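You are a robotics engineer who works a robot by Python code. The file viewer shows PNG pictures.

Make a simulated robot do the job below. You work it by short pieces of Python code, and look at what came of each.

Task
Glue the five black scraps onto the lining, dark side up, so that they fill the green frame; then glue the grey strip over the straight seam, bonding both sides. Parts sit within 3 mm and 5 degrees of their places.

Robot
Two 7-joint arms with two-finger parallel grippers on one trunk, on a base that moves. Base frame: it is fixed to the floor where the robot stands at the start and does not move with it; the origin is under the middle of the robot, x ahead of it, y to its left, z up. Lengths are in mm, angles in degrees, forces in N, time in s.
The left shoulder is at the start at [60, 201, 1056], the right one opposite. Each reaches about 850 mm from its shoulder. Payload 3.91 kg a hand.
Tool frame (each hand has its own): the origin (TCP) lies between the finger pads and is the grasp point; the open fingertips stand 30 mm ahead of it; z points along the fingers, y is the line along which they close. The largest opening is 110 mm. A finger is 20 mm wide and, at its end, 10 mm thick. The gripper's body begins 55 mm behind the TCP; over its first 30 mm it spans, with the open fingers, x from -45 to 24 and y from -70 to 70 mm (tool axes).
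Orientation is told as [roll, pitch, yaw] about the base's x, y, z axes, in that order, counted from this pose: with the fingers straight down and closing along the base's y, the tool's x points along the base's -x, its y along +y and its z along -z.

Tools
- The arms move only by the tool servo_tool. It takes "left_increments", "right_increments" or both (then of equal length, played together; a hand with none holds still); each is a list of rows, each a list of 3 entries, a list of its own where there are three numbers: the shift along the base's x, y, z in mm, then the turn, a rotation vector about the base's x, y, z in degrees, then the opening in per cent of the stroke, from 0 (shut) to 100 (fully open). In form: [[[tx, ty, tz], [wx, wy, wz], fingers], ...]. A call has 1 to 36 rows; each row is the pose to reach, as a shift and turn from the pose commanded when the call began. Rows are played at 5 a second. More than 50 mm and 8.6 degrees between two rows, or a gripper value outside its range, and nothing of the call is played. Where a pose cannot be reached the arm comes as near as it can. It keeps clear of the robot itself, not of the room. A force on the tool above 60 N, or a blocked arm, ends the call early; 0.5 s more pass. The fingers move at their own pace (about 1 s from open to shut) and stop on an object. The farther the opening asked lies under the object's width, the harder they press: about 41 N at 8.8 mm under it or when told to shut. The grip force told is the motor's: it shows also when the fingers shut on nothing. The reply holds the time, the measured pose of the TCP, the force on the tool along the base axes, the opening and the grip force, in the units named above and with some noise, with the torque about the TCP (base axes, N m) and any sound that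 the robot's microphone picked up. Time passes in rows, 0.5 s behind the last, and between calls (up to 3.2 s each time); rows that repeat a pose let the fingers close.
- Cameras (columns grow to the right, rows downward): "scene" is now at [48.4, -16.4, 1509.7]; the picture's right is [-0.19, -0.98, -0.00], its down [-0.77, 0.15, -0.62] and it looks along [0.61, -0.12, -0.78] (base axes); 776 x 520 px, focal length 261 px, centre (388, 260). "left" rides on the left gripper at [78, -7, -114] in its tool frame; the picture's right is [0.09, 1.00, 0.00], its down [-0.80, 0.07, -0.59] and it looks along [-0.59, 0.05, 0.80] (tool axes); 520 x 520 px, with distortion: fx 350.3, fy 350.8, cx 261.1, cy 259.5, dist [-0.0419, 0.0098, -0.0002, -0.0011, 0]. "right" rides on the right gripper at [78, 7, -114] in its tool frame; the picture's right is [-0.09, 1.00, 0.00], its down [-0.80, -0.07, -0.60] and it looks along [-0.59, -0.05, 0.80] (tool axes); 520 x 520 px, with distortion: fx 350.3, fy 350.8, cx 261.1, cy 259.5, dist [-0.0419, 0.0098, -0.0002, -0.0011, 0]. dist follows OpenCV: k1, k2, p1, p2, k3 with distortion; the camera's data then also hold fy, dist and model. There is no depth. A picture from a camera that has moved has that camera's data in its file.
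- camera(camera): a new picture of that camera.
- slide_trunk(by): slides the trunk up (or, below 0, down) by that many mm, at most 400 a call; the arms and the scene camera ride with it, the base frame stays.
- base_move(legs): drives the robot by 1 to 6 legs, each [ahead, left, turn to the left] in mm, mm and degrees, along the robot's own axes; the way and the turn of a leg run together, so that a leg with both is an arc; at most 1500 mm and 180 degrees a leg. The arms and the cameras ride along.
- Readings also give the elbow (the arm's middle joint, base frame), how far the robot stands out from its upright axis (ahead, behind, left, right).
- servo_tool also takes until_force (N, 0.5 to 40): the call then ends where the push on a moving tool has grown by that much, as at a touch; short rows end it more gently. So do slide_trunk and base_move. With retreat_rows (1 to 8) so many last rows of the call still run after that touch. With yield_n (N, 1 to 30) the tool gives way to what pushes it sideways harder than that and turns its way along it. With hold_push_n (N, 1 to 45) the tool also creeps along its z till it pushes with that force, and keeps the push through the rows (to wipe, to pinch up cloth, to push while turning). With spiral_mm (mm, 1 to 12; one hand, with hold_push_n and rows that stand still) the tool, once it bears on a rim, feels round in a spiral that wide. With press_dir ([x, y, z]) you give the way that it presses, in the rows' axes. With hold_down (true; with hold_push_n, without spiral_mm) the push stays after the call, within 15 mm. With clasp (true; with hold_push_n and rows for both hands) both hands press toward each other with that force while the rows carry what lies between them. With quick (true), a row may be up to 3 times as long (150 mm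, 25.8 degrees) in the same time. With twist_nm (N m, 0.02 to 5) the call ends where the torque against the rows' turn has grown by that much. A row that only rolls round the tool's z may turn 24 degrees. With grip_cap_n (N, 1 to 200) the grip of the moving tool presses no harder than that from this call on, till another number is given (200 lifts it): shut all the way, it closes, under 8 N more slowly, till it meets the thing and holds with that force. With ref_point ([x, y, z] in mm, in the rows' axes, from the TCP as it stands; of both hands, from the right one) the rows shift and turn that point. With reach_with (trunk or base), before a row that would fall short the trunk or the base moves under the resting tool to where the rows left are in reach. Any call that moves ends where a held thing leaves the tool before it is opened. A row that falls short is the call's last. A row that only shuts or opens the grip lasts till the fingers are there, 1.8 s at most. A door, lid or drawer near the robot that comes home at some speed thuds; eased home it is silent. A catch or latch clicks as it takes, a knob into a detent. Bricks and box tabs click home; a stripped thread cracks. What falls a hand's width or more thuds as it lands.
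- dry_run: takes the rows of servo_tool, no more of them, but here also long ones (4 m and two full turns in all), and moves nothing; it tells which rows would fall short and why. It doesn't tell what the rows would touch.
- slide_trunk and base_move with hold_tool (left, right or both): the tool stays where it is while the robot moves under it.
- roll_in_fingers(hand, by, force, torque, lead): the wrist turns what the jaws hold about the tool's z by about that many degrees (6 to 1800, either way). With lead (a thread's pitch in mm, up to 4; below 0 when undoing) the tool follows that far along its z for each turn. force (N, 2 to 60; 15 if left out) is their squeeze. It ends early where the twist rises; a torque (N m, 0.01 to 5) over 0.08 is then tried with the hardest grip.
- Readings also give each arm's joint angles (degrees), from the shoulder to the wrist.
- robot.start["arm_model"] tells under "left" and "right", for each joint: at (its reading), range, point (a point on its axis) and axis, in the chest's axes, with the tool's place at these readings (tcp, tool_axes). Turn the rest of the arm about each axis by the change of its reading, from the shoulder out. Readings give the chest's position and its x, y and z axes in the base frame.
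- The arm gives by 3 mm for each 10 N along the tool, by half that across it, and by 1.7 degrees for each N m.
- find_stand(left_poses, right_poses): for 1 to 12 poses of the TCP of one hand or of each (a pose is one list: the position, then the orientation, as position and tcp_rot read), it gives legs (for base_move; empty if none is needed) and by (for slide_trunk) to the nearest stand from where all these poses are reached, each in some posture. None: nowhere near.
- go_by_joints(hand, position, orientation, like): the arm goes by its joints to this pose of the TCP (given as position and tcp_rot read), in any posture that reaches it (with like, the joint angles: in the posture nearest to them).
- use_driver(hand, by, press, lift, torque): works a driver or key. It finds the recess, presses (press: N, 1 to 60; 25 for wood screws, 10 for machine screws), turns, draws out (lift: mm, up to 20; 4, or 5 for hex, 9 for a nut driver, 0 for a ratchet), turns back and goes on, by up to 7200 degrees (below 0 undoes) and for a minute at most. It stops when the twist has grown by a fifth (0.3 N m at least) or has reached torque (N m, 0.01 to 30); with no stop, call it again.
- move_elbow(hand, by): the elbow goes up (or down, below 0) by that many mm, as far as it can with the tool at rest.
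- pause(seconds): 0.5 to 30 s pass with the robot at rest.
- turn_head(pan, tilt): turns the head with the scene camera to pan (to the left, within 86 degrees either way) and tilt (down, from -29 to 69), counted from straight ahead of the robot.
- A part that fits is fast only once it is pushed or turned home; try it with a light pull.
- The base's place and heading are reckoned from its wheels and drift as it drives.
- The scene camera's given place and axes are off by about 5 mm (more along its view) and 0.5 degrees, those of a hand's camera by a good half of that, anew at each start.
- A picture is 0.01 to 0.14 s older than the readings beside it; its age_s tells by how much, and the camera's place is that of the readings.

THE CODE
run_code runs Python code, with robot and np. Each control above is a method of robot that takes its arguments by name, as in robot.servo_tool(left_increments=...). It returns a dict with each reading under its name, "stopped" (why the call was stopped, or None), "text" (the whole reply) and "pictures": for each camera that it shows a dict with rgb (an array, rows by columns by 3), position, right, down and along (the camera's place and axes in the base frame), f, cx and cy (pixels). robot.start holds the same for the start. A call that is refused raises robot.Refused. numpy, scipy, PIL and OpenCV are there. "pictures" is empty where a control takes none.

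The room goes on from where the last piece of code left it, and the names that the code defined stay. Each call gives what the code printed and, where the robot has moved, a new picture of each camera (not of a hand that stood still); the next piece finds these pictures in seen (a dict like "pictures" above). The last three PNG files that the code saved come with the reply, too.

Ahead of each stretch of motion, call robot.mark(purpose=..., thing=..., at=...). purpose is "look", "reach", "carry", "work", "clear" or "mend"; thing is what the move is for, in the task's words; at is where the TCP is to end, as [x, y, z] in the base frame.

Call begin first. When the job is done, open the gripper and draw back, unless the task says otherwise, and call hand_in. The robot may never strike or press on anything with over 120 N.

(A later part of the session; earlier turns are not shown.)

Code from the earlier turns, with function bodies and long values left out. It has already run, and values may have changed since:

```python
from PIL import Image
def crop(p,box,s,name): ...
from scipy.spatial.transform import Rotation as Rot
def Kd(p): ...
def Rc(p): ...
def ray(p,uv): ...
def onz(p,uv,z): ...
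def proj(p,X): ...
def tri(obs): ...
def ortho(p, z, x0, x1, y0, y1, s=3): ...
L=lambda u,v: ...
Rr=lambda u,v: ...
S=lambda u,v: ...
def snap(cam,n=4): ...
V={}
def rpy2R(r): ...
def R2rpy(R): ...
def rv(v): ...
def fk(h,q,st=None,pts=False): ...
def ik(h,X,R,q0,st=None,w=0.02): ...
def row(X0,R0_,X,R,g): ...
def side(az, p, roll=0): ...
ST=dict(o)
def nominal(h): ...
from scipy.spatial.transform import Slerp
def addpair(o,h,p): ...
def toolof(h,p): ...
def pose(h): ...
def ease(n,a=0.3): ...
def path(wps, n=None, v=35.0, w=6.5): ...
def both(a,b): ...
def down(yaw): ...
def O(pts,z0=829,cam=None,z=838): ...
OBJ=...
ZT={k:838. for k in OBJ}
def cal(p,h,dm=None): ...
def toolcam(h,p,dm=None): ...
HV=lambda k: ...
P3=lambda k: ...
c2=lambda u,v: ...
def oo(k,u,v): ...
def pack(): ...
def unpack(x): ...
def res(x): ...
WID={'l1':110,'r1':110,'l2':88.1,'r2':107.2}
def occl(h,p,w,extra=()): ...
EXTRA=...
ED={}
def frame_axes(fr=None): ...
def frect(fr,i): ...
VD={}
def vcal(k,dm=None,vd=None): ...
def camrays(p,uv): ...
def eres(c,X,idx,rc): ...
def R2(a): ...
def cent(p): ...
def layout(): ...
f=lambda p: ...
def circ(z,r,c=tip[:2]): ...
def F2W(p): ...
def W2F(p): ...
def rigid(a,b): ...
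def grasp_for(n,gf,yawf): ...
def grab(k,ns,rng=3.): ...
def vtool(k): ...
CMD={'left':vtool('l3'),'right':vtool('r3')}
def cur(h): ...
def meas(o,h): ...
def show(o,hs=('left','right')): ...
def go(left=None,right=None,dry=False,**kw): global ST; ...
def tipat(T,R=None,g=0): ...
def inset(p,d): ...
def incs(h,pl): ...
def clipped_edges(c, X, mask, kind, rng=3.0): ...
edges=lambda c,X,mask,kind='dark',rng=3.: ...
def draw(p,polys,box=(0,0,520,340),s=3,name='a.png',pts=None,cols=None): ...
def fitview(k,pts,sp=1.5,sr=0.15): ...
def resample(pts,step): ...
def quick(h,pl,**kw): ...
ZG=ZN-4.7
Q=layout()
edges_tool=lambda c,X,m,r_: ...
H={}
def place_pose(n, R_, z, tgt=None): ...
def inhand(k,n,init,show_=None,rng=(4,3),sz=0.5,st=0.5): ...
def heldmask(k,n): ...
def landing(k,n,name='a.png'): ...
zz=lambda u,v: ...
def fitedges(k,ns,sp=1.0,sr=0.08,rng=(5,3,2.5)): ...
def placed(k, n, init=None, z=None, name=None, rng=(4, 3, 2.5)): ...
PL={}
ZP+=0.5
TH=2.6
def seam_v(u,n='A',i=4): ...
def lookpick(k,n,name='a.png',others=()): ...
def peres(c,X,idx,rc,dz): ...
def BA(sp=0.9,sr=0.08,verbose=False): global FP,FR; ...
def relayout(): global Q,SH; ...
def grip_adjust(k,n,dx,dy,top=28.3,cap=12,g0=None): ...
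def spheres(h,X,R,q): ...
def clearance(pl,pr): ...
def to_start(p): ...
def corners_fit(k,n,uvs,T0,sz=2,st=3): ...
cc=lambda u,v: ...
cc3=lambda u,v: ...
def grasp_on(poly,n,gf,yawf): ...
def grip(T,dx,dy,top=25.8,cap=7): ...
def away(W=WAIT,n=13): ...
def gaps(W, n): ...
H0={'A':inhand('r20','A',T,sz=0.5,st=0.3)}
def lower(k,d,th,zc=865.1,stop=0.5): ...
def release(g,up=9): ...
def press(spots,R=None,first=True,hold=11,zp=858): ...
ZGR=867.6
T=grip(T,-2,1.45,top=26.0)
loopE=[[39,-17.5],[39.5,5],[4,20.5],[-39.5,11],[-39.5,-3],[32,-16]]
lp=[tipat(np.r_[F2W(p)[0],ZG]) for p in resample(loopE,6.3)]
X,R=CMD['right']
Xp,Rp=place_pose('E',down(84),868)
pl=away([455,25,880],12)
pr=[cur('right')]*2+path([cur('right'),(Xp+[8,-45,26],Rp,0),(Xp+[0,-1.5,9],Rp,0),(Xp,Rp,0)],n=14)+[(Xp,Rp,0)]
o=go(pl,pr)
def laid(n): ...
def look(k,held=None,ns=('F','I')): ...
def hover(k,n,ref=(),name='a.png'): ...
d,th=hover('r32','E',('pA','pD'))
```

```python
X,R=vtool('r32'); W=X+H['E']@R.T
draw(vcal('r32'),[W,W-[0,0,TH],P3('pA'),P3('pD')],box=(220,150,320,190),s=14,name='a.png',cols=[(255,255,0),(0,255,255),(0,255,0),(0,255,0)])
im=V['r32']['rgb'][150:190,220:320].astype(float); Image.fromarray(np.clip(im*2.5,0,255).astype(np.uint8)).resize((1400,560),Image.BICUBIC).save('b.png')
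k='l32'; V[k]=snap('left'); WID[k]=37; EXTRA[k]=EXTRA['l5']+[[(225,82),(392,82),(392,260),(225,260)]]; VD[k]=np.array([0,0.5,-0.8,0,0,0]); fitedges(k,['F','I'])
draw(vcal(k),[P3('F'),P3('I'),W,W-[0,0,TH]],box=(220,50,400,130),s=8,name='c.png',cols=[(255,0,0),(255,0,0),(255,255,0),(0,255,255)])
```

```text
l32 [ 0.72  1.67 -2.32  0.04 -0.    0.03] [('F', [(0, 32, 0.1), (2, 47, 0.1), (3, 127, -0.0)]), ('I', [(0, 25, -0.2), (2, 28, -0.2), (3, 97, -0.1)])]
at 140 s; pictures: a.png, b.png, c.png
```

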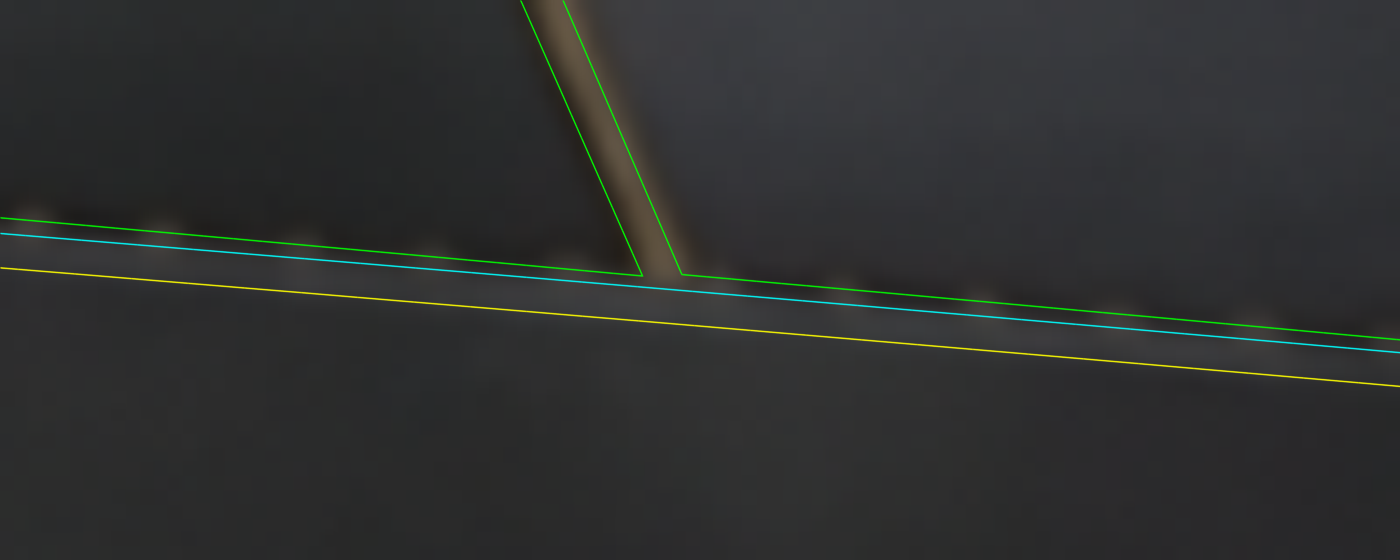

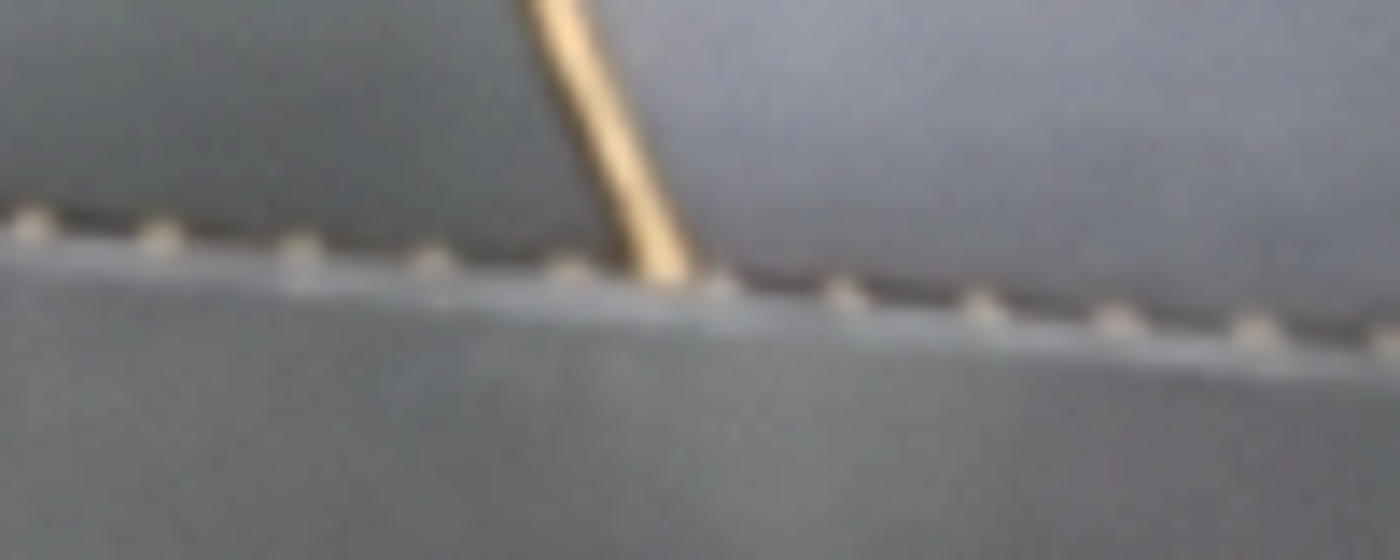

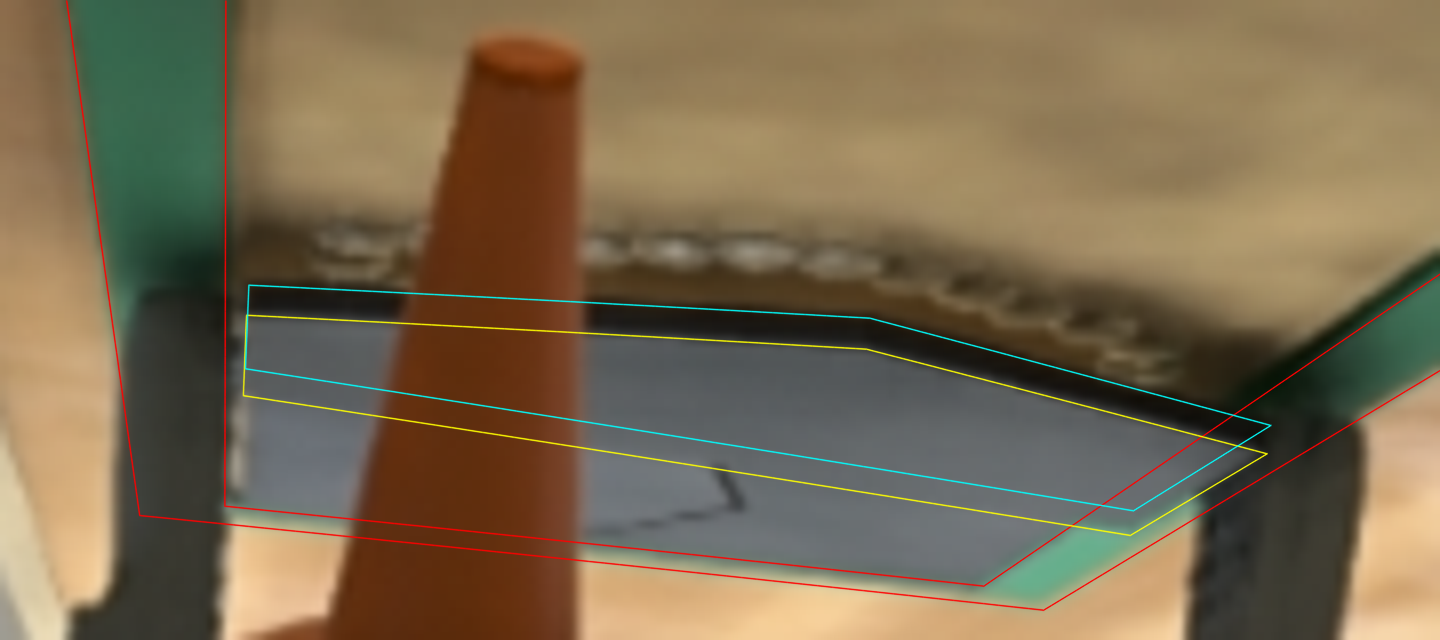

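```python
X,R=CMD['right']; X_=X+[-0.35,2.0,0]; R_=rv([0,0,th*0.7])@R
robot.mark(purpose="carry",thing="long scrap onto the glue",at=list(X_-[0,0,2.2]))
o=go(right=[(X_-[0,0,z],R_,0) for z in (0.1,0.6,1.4,2.1,2.1)])
d,th=hover('r33','E',('pA','pD'))
X,R=vtool('r33'); W=X+H['E']@R.T
draw(vcal('r33'),[W,W-[0,0,TH],P3('pA'),P3('pD')],box=(220,150,320,190),s=14,name='b.png',cols=[(255,255,0),(0,255,255),(0,255,0),(0,255,0)])
```

```text
t 141.0 stopped None
  right [ 473.1 -168.9  866.1] err [ 1.2 -1.   0.2] [ 0.3  0.1 -0.4] F [0.0, 0.0, 0.4] T [-0.01, 0.01, 0.0] w 98.6 gf 8.4 q [ 15.  40.  28. 113. -54.  48. -33.] el [ 322. -352. 1280.]
inhand E [ 0.02 -0.05  0.02  0.02  0.01  0.02] [(1, 115, -0.1), (2, 16, -0.0), (3, 45, 0.0), (4, 54, -0.0)]
r33 [ 0.23 -0.61  0.11 -0.01 -0.01  0.05] [('F', [(0, 89, 0.2), (2, 110, -0.1)]), ('I', [(0, 104, -0.3), (2, 99, 0.1)]), ('pA', [(0, 85, -0.0), (2, 22, -0.7), (3, 61, -0.5)]), ('pD', [(1, 77, 0.2), (3, 61, -0.6), (4, 23, -0.6)])]
tool [ 472.93 -169.71  865.88] cmd [ 471.97 -167.87  865.9 ] scrap z [839.5 839.3 839.7 840.  839.8] shift [-0.61 -0.26] turn 0.23
gaps {'rails': [2.4, 1.1, 72.0, 70.1], 'A4': [1.9, 1.7], 'D2': [2.1, 1.7]}
at 141 s; pictures: scene, a.png, b.png
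```

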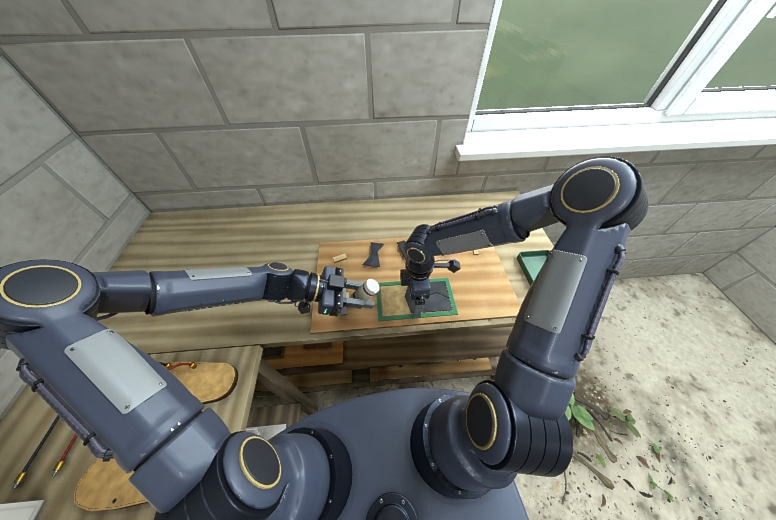

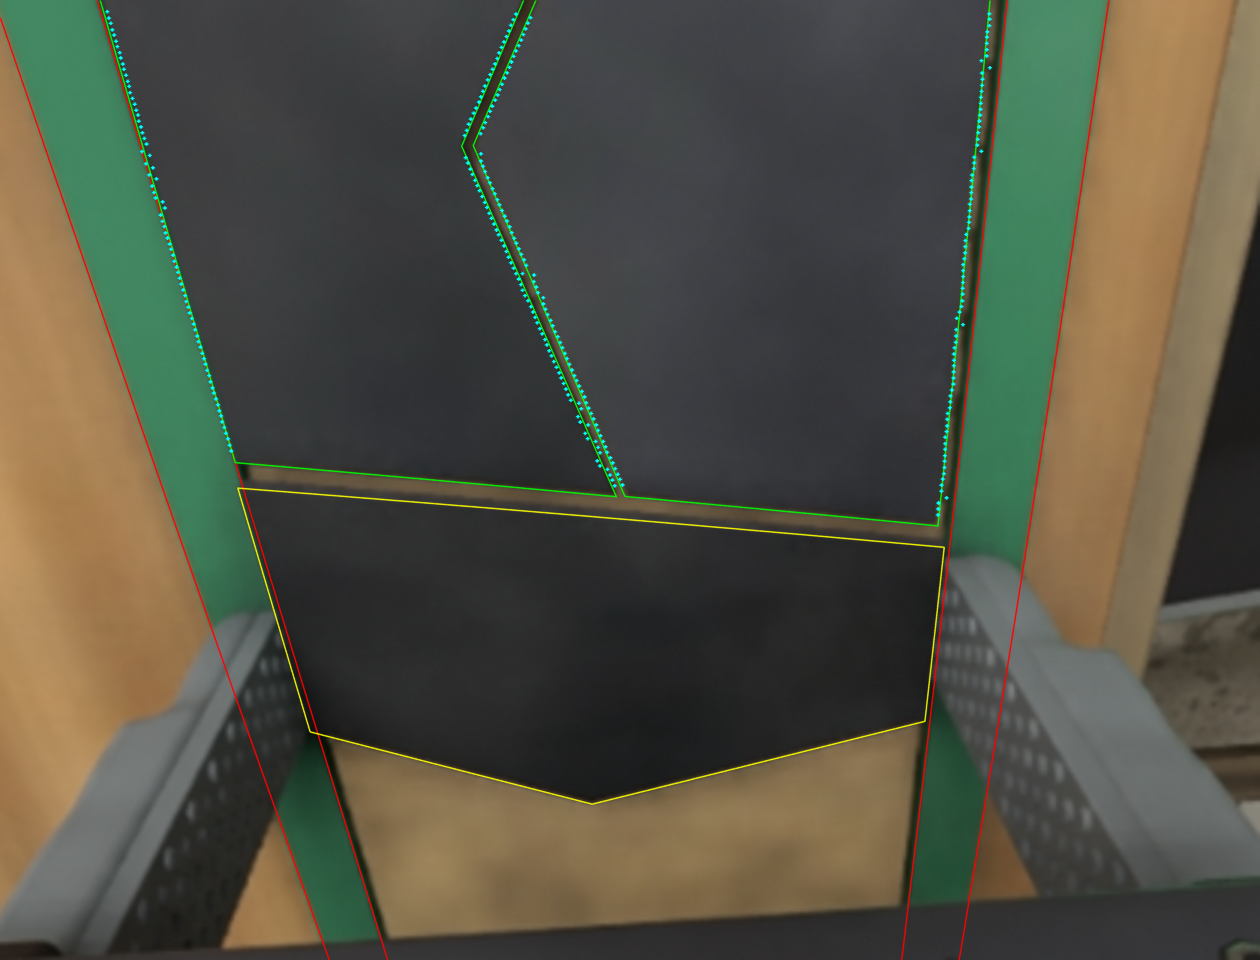

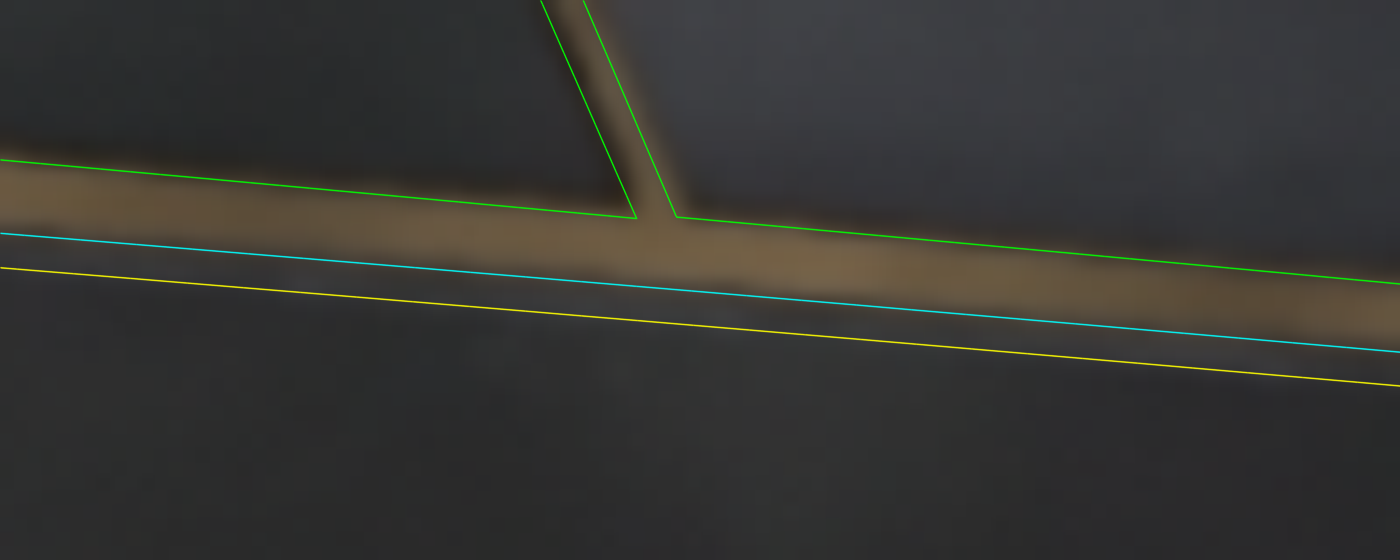

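```python
def release(g,d=(0,0,0),up=9):
    X,R=CMD['right']; X=X+d; pre=[(X,R,0),(X,R,0)] if np.any(d) else []
    return go(right=pre+[(X,R,g),(X,R,g),(X+[0,0,0.5],R,g),(X+[0,0,up*0.55],R,g),(X+[0,0,up],R,g)])
robot.mark(purpose="clear",thing="long scrap",at=[471.5,-168.3,874])
o=release(97,(-0.5,-0.4,-0.6))
look('r34',None,('F','I','pA','pD')); PL['E']=placed('r34','E',name='a.png'); gaps(PL['E'],'E'); crop(snap('left'),(220,50,400,130),8,'b.png')
```

```text
t 143.0 stopped None
  right [ 473.3 -169.   875.1] err [ 1.8 -0.8  0.8] [0.3 0.2 0.1] F [0.8, 0.3, -0.2] T [-0.01, 0.05, 0.02] w 106.3 gf 0.1 q [ 15.  39.  29. 113. -53.  49. -34.] el [ 319. -353. 1283.]
r34 [-0.95 -0.72  0.32 -0.01  0.01  0.05] [('F', [(0, 101, 0.2), (2, 118, -0.1)]), ('I', [(0, 140, -0.2), (2, 149, 0.1)]), ('pA', [(0, 82, -0.1), (2, 22, -0.9), (3, 58, -0.3), (4, 47, -0.1)]), ('pD', [(1, 73, 0.3), (2, 58, -0.1), (3, 58, -1.0), (4, 22, -0.4)])]
placed E off [-0.03 -0.47] turn 0.49 [(0, 25, -0.2), (1, 102, 0.1), (2, 37, -0.0), (3, 43, 0.1), (4, 51, -0.1)] [[-49.4, 17.8], [-49.1, -12.3], [49.4, -29.1], [49.3, 11.6], [5.4, 30.1]]
gaps {'rails': [1.7, 1.6, 71.8, 70.9], 'A4': [1.0, 0.2], 'D2': [1.8, 0.8]}
at 143 s; pictures: scene, right, a.png, b.png
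```

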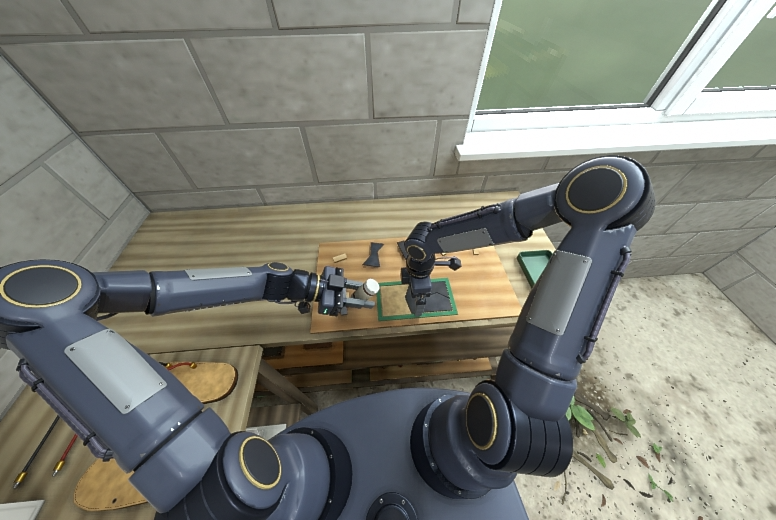

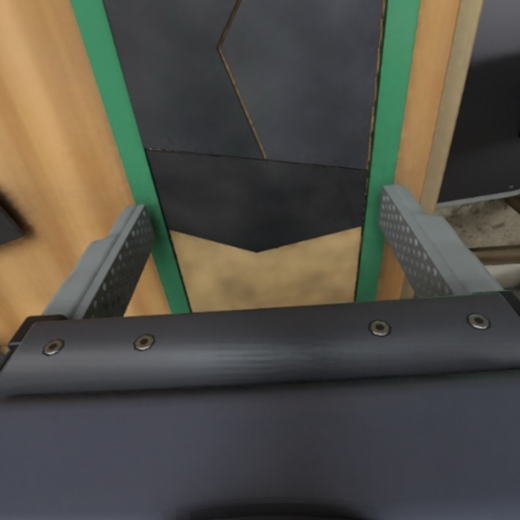

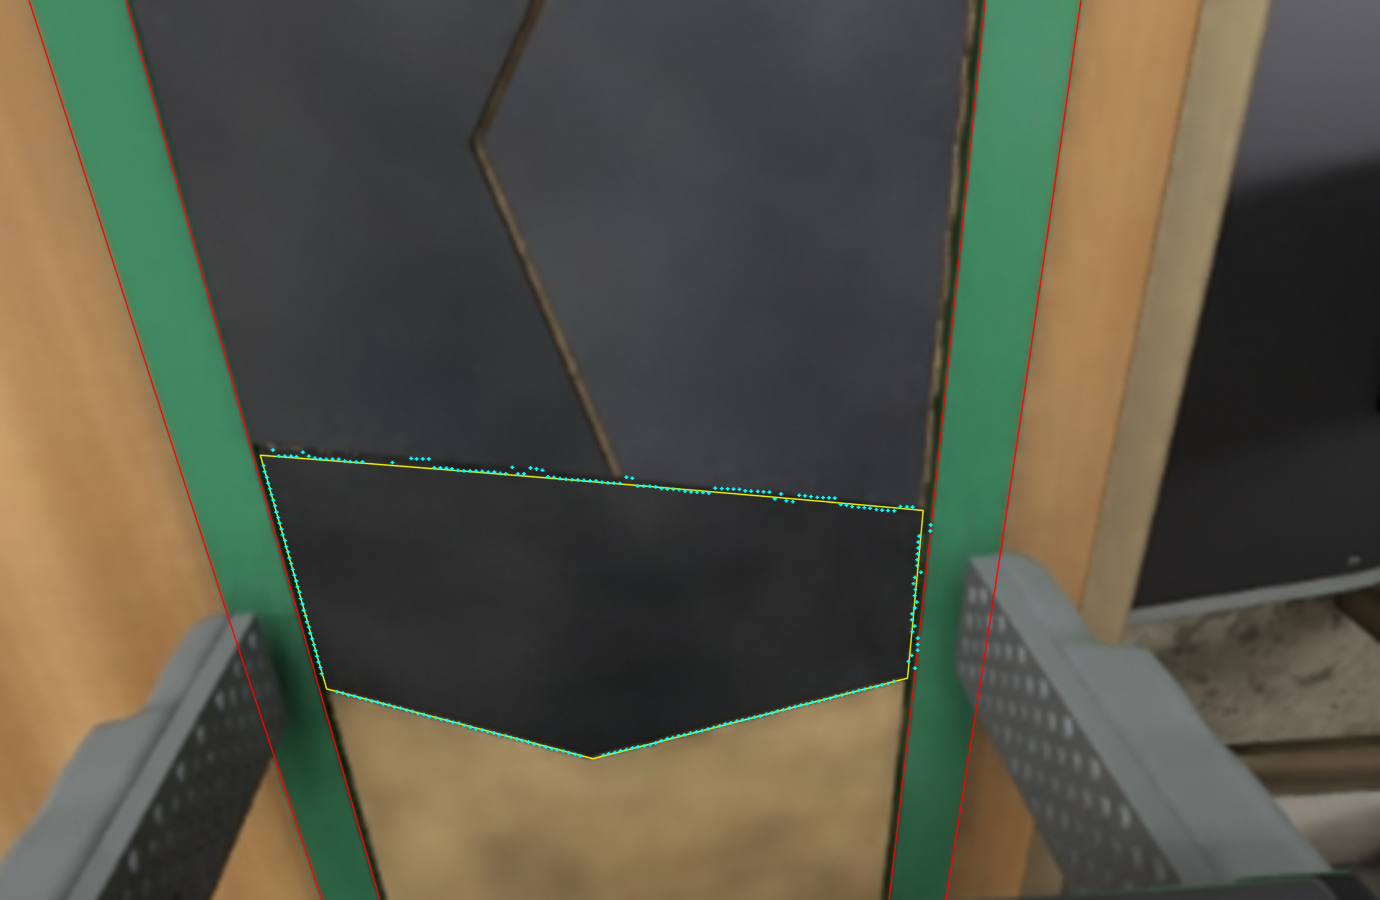

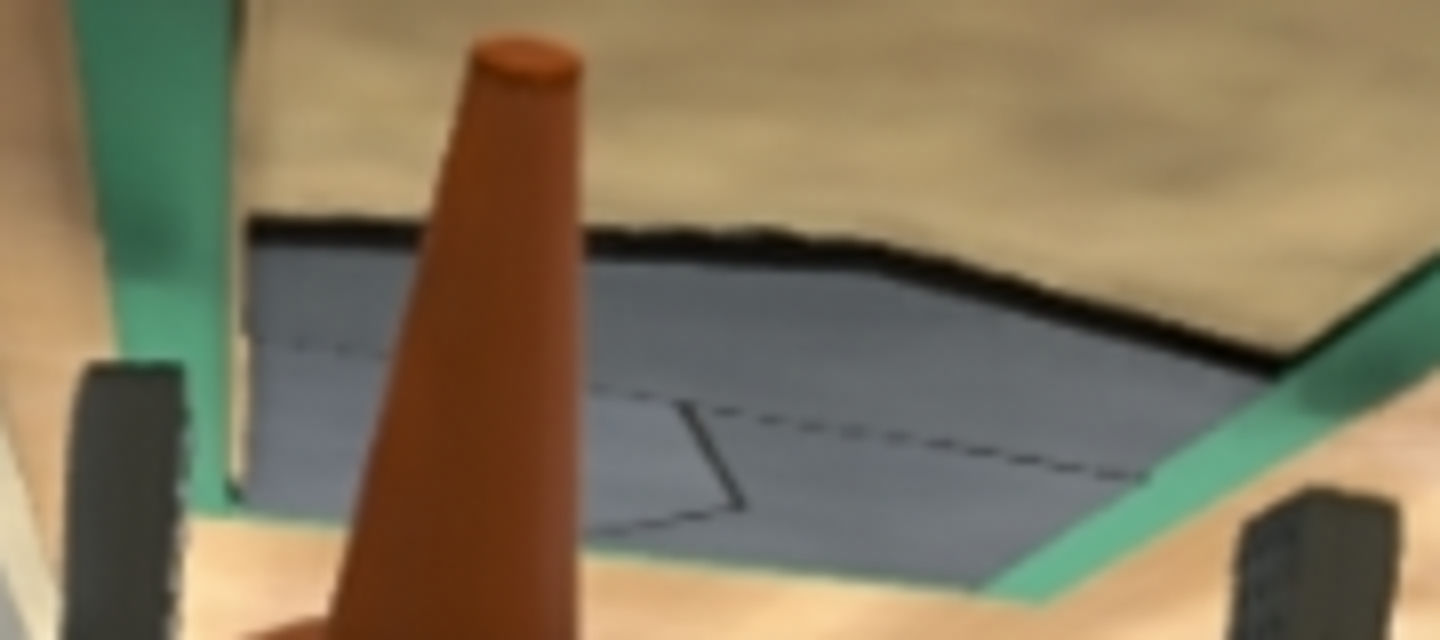

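```python
robot.mark(purpose="work",thing="long scrap, press onto the glue",at=[*F2W([0,1])[0],866])
o=press([([-1,1],55),([1,4],14)])
look('r35',None,('F','I','pA','pD')); PL['E']=placed('r35','E',PL['E'],name='b.png'); gaps(PL['E'],'E')
def topick(g,yaw,via,gcur,n=None):
    X,R=CMD['right']; Rm=Slerp([0,1],Rot.from_matrix([R,down(yaw)]))
    pr=[(np.r_[X[:2],866],R,gcur)]+path([(np.r_[X[:2],867],R,gcur),(np.r_[X[:2]+(np.array(via[:2])-X[:2])*0.08,888],Rm(0.05).as_matrix(),gcur),(via,Rm(0.75).as_matrix(),100),(np.r_[g,888],down(yaw),100),(np.r_[g,ZGR],down(yaw),100)],n=n)
    return [(a,b,gcur if i<2 else 100) for i,(a,b,c_) in enumerate(pr)]
g,yaw=grasp_for('B',[0,43],-90); print(g,yaw)
pr=topick(g,yaw,[620,-92,905],14,n=13); go(right=pr,dry=True); clearance([cur('left')],pr)
```

```text
t 146.5 stopped None
  right [ 471.7 -169.4  865.6] err [0.2 0.1 7.6] [0.2 0.  0.2] F [-2.7, 0.4, 20.4] T [-0.1, -0.01, 0.02] w 61.0 gf 0.0 q [ 15.  40.  28. 113. -54.  48. -33.] el [ 324. -349. 1280.]
  * left_mean force [0.08, 0.02, -0.91]
  * right_mean force [-3.13, -0.6, 20.92]
t 150.2 stopped None
  right [ 473.2 -166.8  865.6] err [-0.5 -0.1  7.6] [-0.  -0.1 -0.2] F [-2.7, -3.2, 20.0] T [-0.09, 0.1, 0.01] w 15.0 gf 0.1 q [ 15.  41.  29. 113. -55.  49. -32.] el [ 326. -355. 1276.]
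  * left_mean force [0.03, -0.06, -1.0]
  * right_mean force [-2.55, -3.28, 20.87]
r35 [ 1.24 -1.9   0.58 -0.02 -0.02  0.07] [('F', [(0, 139, 0.3), (2, 150, 0.0)]), ('I', [(0, 136, -0.2), (2, 134, 0.1)]), ('pA', [(0, 84, -0.0), (2, 20, -1.0), (3, 61, -0.3), (4, 50, -0.2)]), ('pD', [(1, 75, 0.2), (2, 57, -0.3), (3, 61, -0.9), (4, 21, -0.3)])]
placed E off [-0.04 -0.54] turn 0.48 [(0, 26, 0.2), (1, 106, 0.1), (2, 39, 0.1), (3, 9, 0.1), (4, 19, -0.1)] [[-49.4, 17.7], [-49.1, -12.4], [49.4, -29.2], [49.2, 11.5], [5.3, 30.0]]
gaps {'rails': [1.7, 1.7, 71.8, 71.0], 'A4': [0.9, 0.2], 'D2': [1.8, 0.7]}
[655.98 -79.49] 69.6485074152769
dry: every row is in reach
clearance [57, 56, 51, 44, 35, 29, 32, 44, 56, 68, 77, 81, 82, 83]
at 150 s; pictures: scene, right, b.png
```

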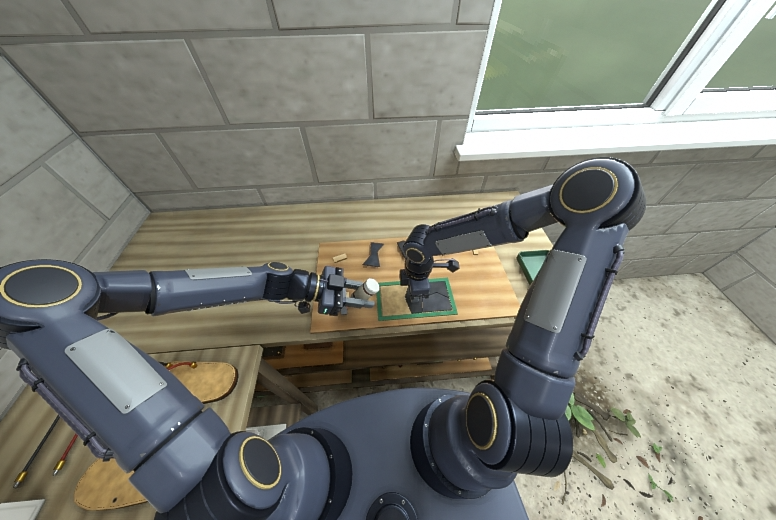

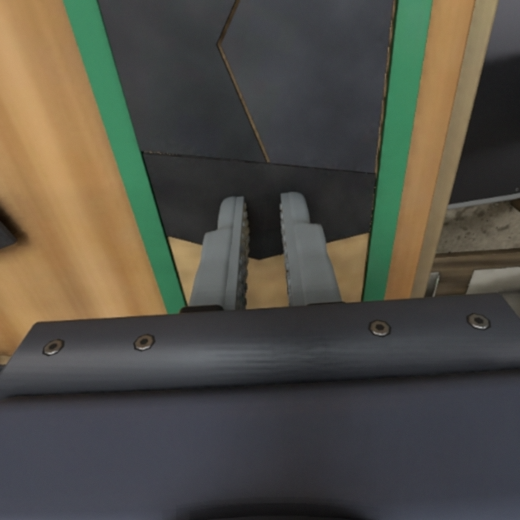

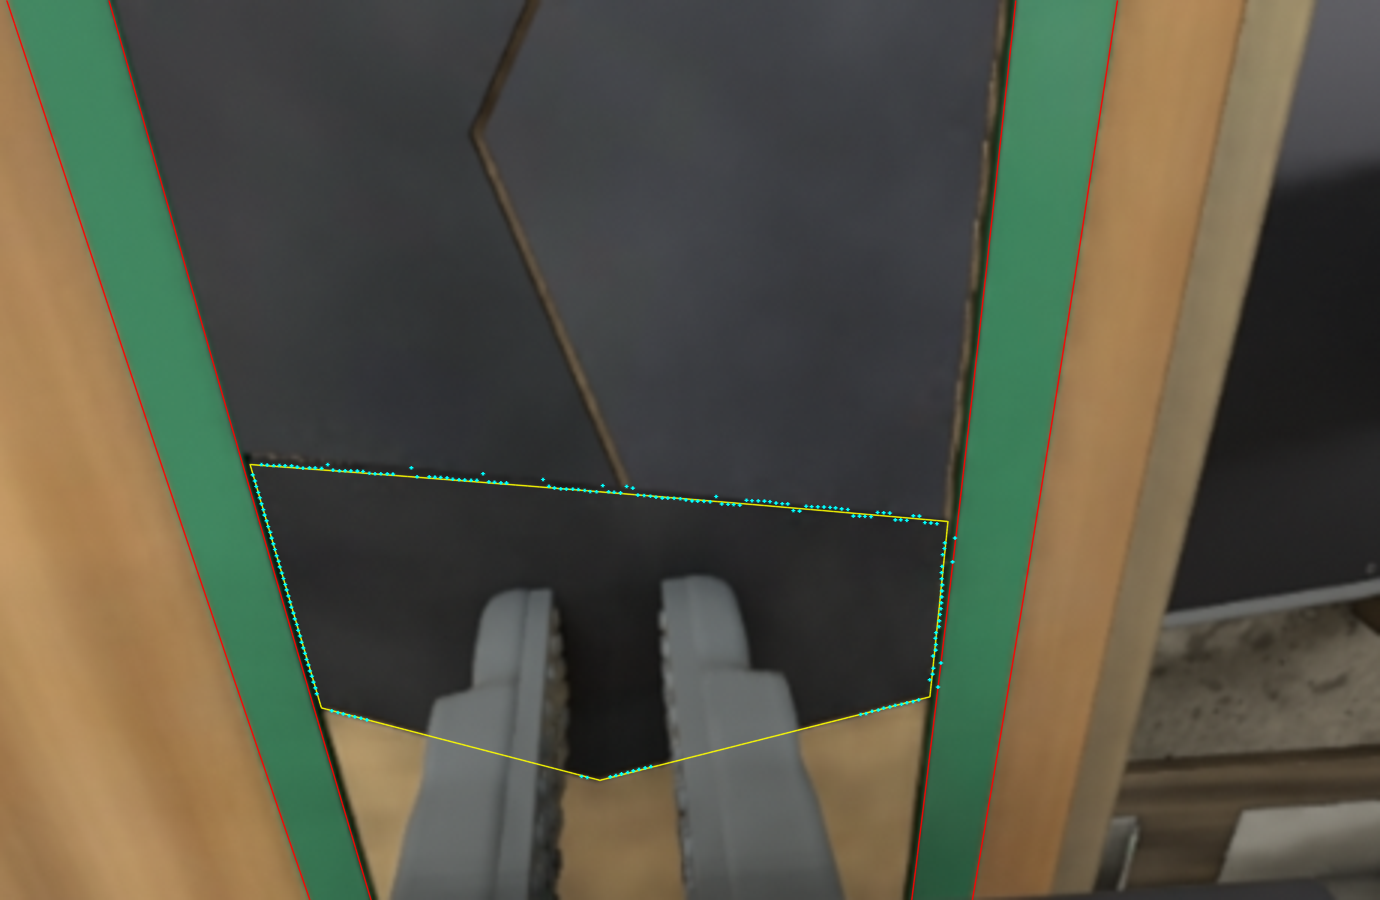

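```python
robot.mark(purpose="reach",thing="bow-tie scrap",at=[g[0],g[1],ZGR])
o=go(right=pr)
def refine(k,n,others=(),name='a.png'):
    for a in list(ED):
        if a[0] not in KEEP: ED.pop(a)
    V[k]=snap('right'); WID[k]=ST['right_grip_width']+6; fitedges(k,[n,*others],rng=(7,3.5,3)); KEEP.add(k)
    BA(); grab(k,[n,*others],2.5); BA(verbose=n); relayout()
    draw(vcal(k),[P3(m) for m in (n,*others)],box=(60,0,460,320),s=3,name=name,pts=[e[1] for m in (n,*others) for e in ED[k,m]])
    X,R=vtool(k); T=(P3(n)-X)@R; print(T,VD[k]); return T
KEEP={'l1','l2','l3','l5','r1','r2','r3','r6','r14','r15','r21','r30'}
T=refine('r36','B',['C']); print(Q['B'].round(1).tolist(),Q['C'].round(1).tolist()); gaps(Q['B'],'B')
```

```text
t 153.3 stopped None
  right [656.7 -79.5 869.2] err [ 0.7 -0.   1.6] [ 0.1  0.1 -0.2] F [-0.6, -0.6, -0.3] T [-0.01, 0.0, -0.01] w 109.7 gf 0.0 q [ -0.  66.  27.  62. -48.  69. -33.] el [ 422. -255. 1187.]
r36 [ 0.16 -0.86  1.68 -0.03  0.02  0.01] [('B', [(0, 54, 0.1), (1, 73, 0.0), (2, 45, 3.0), (3, 41, 0.5), (4, 52, 0.0), (5, 42, -0.1)]), ('C', [(3, 43, -0.0), (4, 47, 0.2)])]

DM {'left': array([ 1.57,  0.24, -3.56,  0.15,  0.05, -0.12]), 'right': array([ 1.39, -1.74,  0.31, -0.11, -0.32, -0.2 ])} z 841.5074851154163 834.2027940026112 840.9991088109214 FR [ 472.34 -170.49   -6.1    62.65  112.49   51.06  100.96] cost 112.3994196376365
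l1 B [0.1, -0.0, 0.0, -0.0, 0.5, 0.1]; r1 B [0.0, -0.1]; l2 B [0.2, 0.1, 0.0, -0.1, 0.1, -0.0]; l3 B [0.0, 0.0, -0.1, 0.0, -0.0]; r15 B [-0.2, -0.0, 0.0, -0.0]; r21 B [0.1, -0.0, 0.0, 0.0, -0.1, 0.2]; r36 B [0.0, -0.0, -0.2, 0.1, 0.0, -0.1]; 
DM {'left': array([ 1.57,  0.24, -3.56,  0.15,  0.05, -0.13]), 'right': array([ 1.39, -1.74,  0.31, -0.11, -0.32, -0.2 ])} z 841.5039618187376 834.2022015144966 840.9983842000288 FR [ 472.34 -170.48   -6.1    62.65  112.49   51.06  100.96] cost 111.98414328803514
[ -24.13  -57.41  -13.85   25.19  -63.36   71.12    2.39    1.35   14.17    2.67   42.52 -159.71   -1.57   80.1    -8.61    1.72    1.06] 
 [-0.25  0.04  0.03 -0.05  0.17 -0.08 -0.1  -0.12  0.06  0.08  0.09 -0.09  0.22  0.11  0.02  0.06  0.82 -0.89 -0.14 -0.04 -0.18  0.25  0.05 -0.13  0.02 -0.17
  0.06 -0.07  0.08  0.   -0.02 -0.17  0.12  0.15  0.08  0.11 -0.06 -0.07]
[[-30.69  49.71  27.76]
 [ 27.34  49.57  27.75]
 [  7.31 -11.41  27.59]
 [ 23.74 -48.84  27.48]
 [-24.44 -48.58  27.49]
 [-12.43   6.8   27.64]] [ 0.14 -0.71  1.32 -0.01  0.01  0.  ]
[[49.1, 13.3], [49.2, 71.3], [-11.9, 51.6], [-49.3, 68.1], [-49.2, 20.0], [6.2, 31.7]] [[-48.5, 99.4], [-50.2, 69.8], [-12.1, 52.9], [49.4, 72.8], [49.3, 99.9]]
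gaps {'rails': [1.8, 1.9, 114.3, 29.6], 'E4': [2.1, 1.5], 'E3': [1.9, 1.6]}
at 153 s; pictures: scene, right, a.png
```

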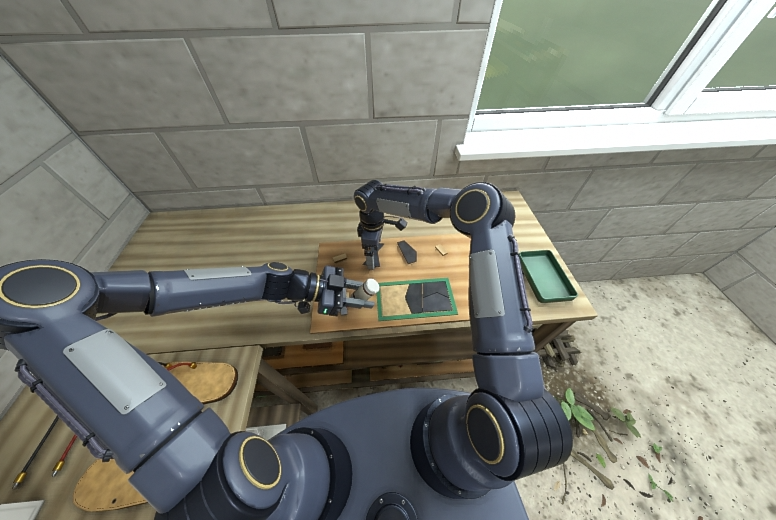

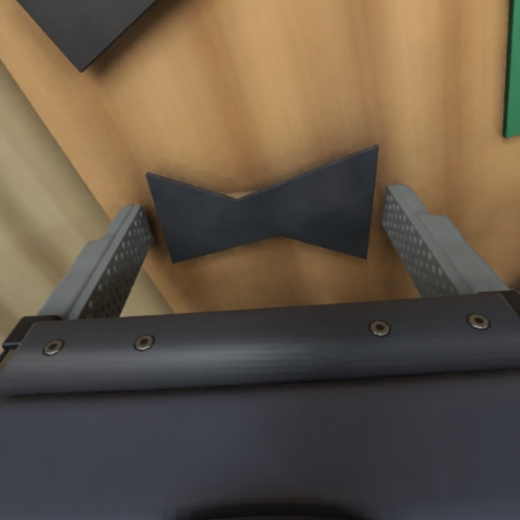

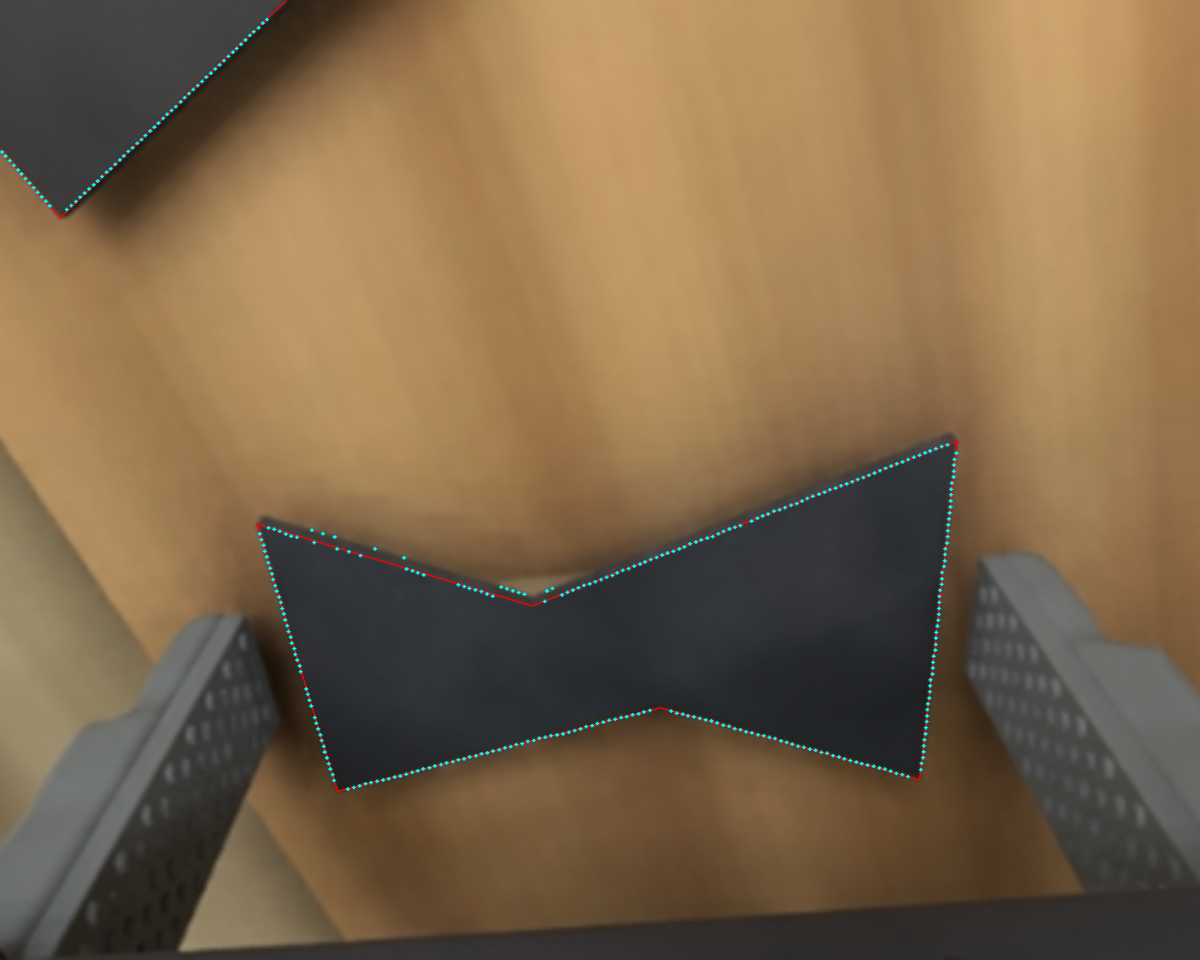

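```python
Q['B']=Q['B']-[0,0.35]
T=grip(T,-1,0.45,top=26.3)
V['r37']=snap('right'); WID['r37']=ST['right_grip_width']; H['B']=inhand('r37','B',T,show_='a.png',sz=0.7,st=0.4,rng=(6,4,3)); print(H['B']); H0['B']=H['B'].copy()
loopB=[[39.5,27.5],[39.5,57.5],[-12,42],[-39.5,54],[-39.5,31.3],[7,40.7],[32,30.5]]
lp=[tipat(np.r_[F2W(p)[0],ZG]) for p in resample(loopB,6.3)]
X,R=CMD['right']
pr=path([cur('right'),(X+[0,-2,24],rv([0,0,-3])@R,0),([645,-200,905],down(5),0),([600,-290,905],down(-60),0),([545,-315,905],down(-96),0)],n=27)
pl=to_start(loopB[0]); pl=[cur('left')]*(len(pr)-len(pl))+pl
print(len(pl),len(lp)); clearance(pl+lp[::3],pr); go(pl,pr,dry=True)
```

```text
t 155.3 stopped None
  right [657.2 -77.3 867.3] err [1.3 1.1 1.1] [ 0.1  0.3 -0.1] F [0.9, 0.4, 0.4] T [-0.01, -0.02, -0.02] w 98.7 gf 8.6 q [ -1.  66.  27.  62. -48.  69. -33.] el [ 424. -255. 1182.]
  * left_mean force [-0.01, 0.12, -0.78]
  * right_mean force [0.01, -0.06, 0.05]
inhand B [ 1.1  -0.04 -1.58  0.   -0.05  0.06] [(0, 24, 0.1), (1, 75, -0.1), (2, 45, -0.1), (3, 16, 0.1), (4, 54, -0.0), (5, 43, -0.0)]
[[-28.64  49.19  24.84]
 [ 29.39  49.11  24.88]
 [  9.43 -11.89  24.7 ]
 [ 25.9  -49.3   24.61]
 [-22.28 -49.1   24.57]
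 [-10.33   6.3   24.74]]
27 33
clearance [81, 80, 81, 83, 87, 95, 106, 121, 137, 149, 160, 159, 158, 157, 157, 158, 159, 153, 138, 114, 92, 74, 60, 53, 55, 47, 45, 51, 70, 73, 76, 81, 95, 97, 83, 77, 71, 59]
dry: every row is in reach
at 155 s; pictures: scene, right, a.png
```

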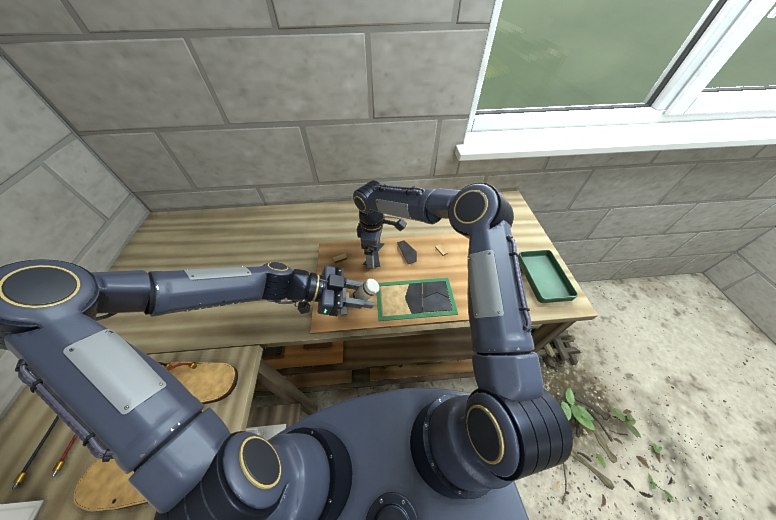

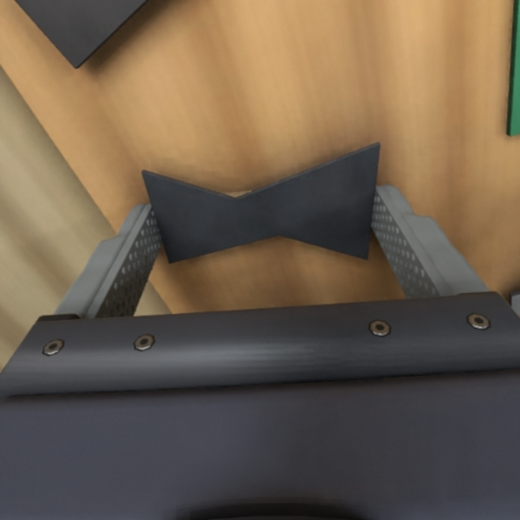

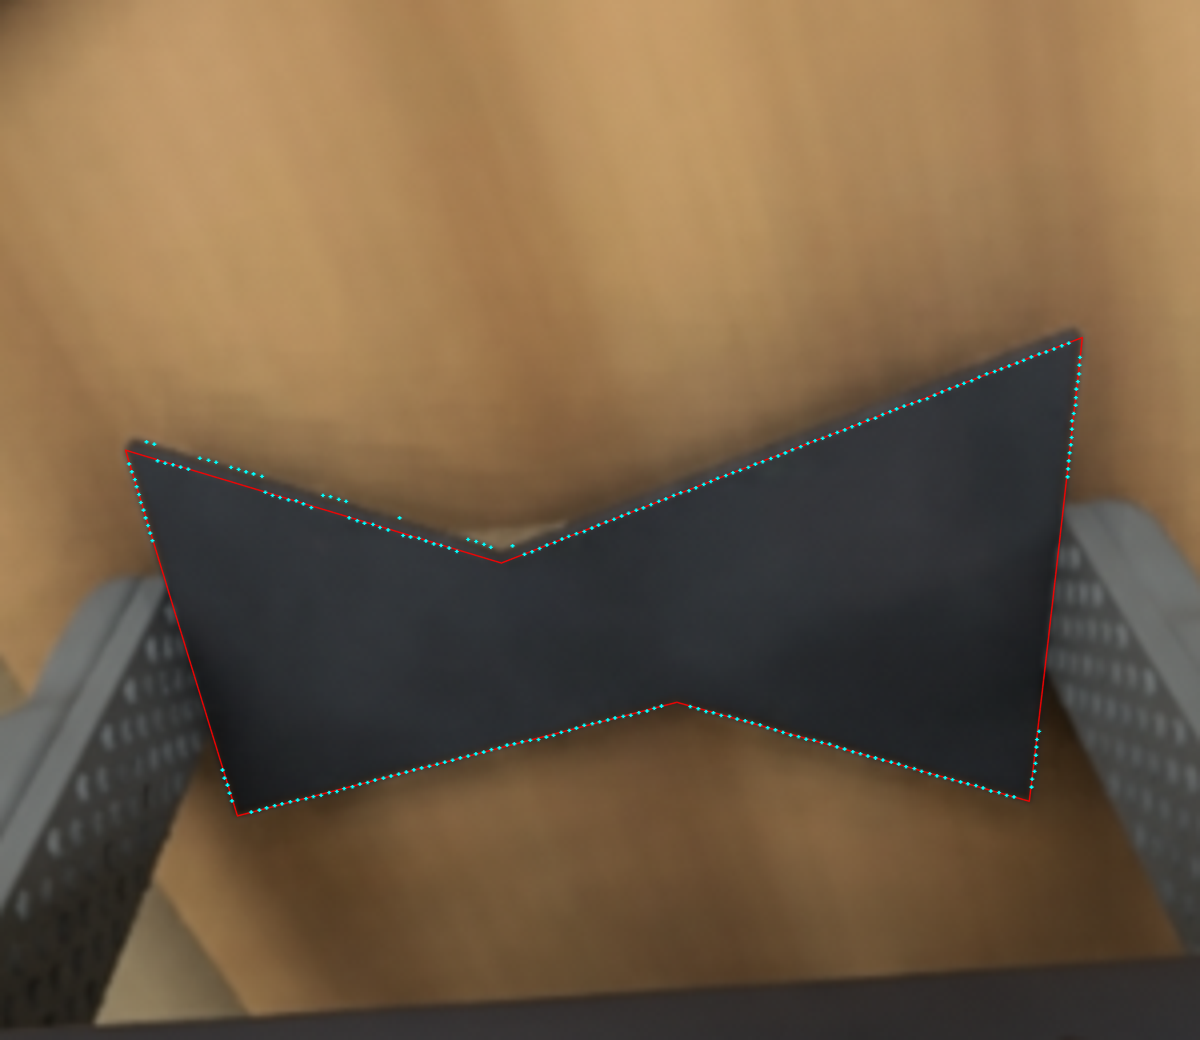

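```python
def clearance(pl,pr):
    pl,pr=both(pl,pr); ql,qr=np.array(ST['left_joint angles']),np.array(ST['right_joint angles']); out=[]
    for a,b in zip(pl,pr):
        A,ql=spheres('left',a[0],a[1],ql); B,qr=spheres('right',b[0],b[1],qr)
        out.append((np.linalg.norm(A[:,None,:3]-B[None,:,:3],axis=2)-A[:,None,3]-B[None,:,3]).min())
    print('clearance',np.round(out).astype(int).tolist()); return min(out)
robot.mark(purpose="carry",thing="bow-tie scrap toward the frame; glue bottle to its place",at=list(pr[-1][0]))
o=go(pl,pr,grip_cap_n=8); assert not o['stopped'] and 97<o['right_grip_width']<100
robot.mark(purpose="work",thing="glue on the lining",at=list(lp[-1][0]))
o=go(left=lp); assert not o['stopped']
crop(snap('left'),(0,0,450,140),3,'b.png')
Xp,Rp=place_pose('B',down(-96),867.5); print(Xp,R2rpy(Rp))
pl=away([450,115,880],13)
pr=[cur('right')]*3+path([cur('right'),(Xp+[8,-45,26],Rp,0),(Xp+[0,-1,9],Rp,0),(Xp,Rp,0)],n=13)+[(Xp,Rp,0)]
assert clearance(pl,pr)>20; assert 'every row' in go(pl,pr,dry=True)['text']
robot.mark(purpose="carry",thing="bow-tie scrap to its place (glue bottle drawn aside)",at=list(Xp))
o=go(pl,pr)
d,th=hover('r38','B')
```

```text
t 161.9 stopped None
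  left [ 509.3 -189.2  891.7] err [-1.1  0.9 -0.6] [-0.   0.4 -0.1] F [-0.1, -0.4, -1.4] T [0.01, 0.03, -0.05] w 37.2 gf 10.3 q [   3.   73.   36.   89.   29.   24. -112.] el [ 435.  250. 1145.]
  right [ 545.9 -315.4  905.3] err [ 0.9 -0.4  0.3] [ 0.1 -0.1  0.1] F [0.1, 0.4, -0.8] T [0.04, 0.02, -0.01] w 98.7 gf 8.3 q [  7.  34.  -5.  94. -22.  50.  99.] el [ 301. -327. 1311.]
t 168.9 stopped None
  left [ 501.3 -186.1  891.9] err [-2.   0.3 -0.5] [-0.   0.4 -0. ] F [0.7, 0.0, -1.2] T [0.0, -0.03, 0.02] w 37.2 gf 10.5 q [   4.   72.   36.   91.   31.   23. -115.] el [ 438.  250. 1150.]
[ 476.73 -128.97  867.5 ] [  0.     0.   -96.28]
clearance [51, 56, 56, 61, 73, 84, 89, 93, 97, 102, 101, 92, 73, 59, 55, 54, 54]
dry: every row is in reach
t 173.4 stopped None
  left [445.9  74.  937.2] err [ 0.1  1.8 -0.1] [-0.2  0.4 -0. ] F [0.4, 0.3, -1.1] T [0.02, 0.0, 0.02] w 37.2 gf 10.5 q [  40.   44.   36.  113.   26.   46. -124.] el [ 294.  420. 1232.]
  right [ 477.8 -128.5  868.4] err [1.1 0.4 0.9] [-0.  -0.1 -0.2] F [0.1, 0.5, -0.1] T [0.01, -0.02, 0.01] w 98.7 gf 8.5 q [-18.  40.  -7. 111. -26.  37. 131.] el [ 319. -236. 1324.]
inhand B [ 0.3   0.05  0.14  0.02 -0.03 -0.02] [(0, 21, -0.0), (1, 75, -0.7), (2, 46, -0.6), (3, 16, -0.1), (4, 33, -0.1), (5, 37, -0.1)]
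r38 [-0.33 -0.33  1.05 -0.01  0.02  0.08] [('F', [(0, 81, 0.1), (2, 81, 0.2), (3, 170, 0.3)]), ('I', [(0, 53, -0.3), (2, 46, -0.3), (3, 131, -0.3)])]
tool [ 477.17 -128.52  868.1 ] cmd [ 476.73 -128.97  867.5 ] scrap z [843.2 843.1 843.2 843.3 843.3 843.2] shift [-0.57 -0.75] turn 0.08
gaps {'rails': [2.3, 1.4, 114.6, 29.3], 'E4': [2.6, 1.8], 'E3': [2.5, 2.1]}
at 173 s; pictures: scene, right, left, b.png, a.png
```

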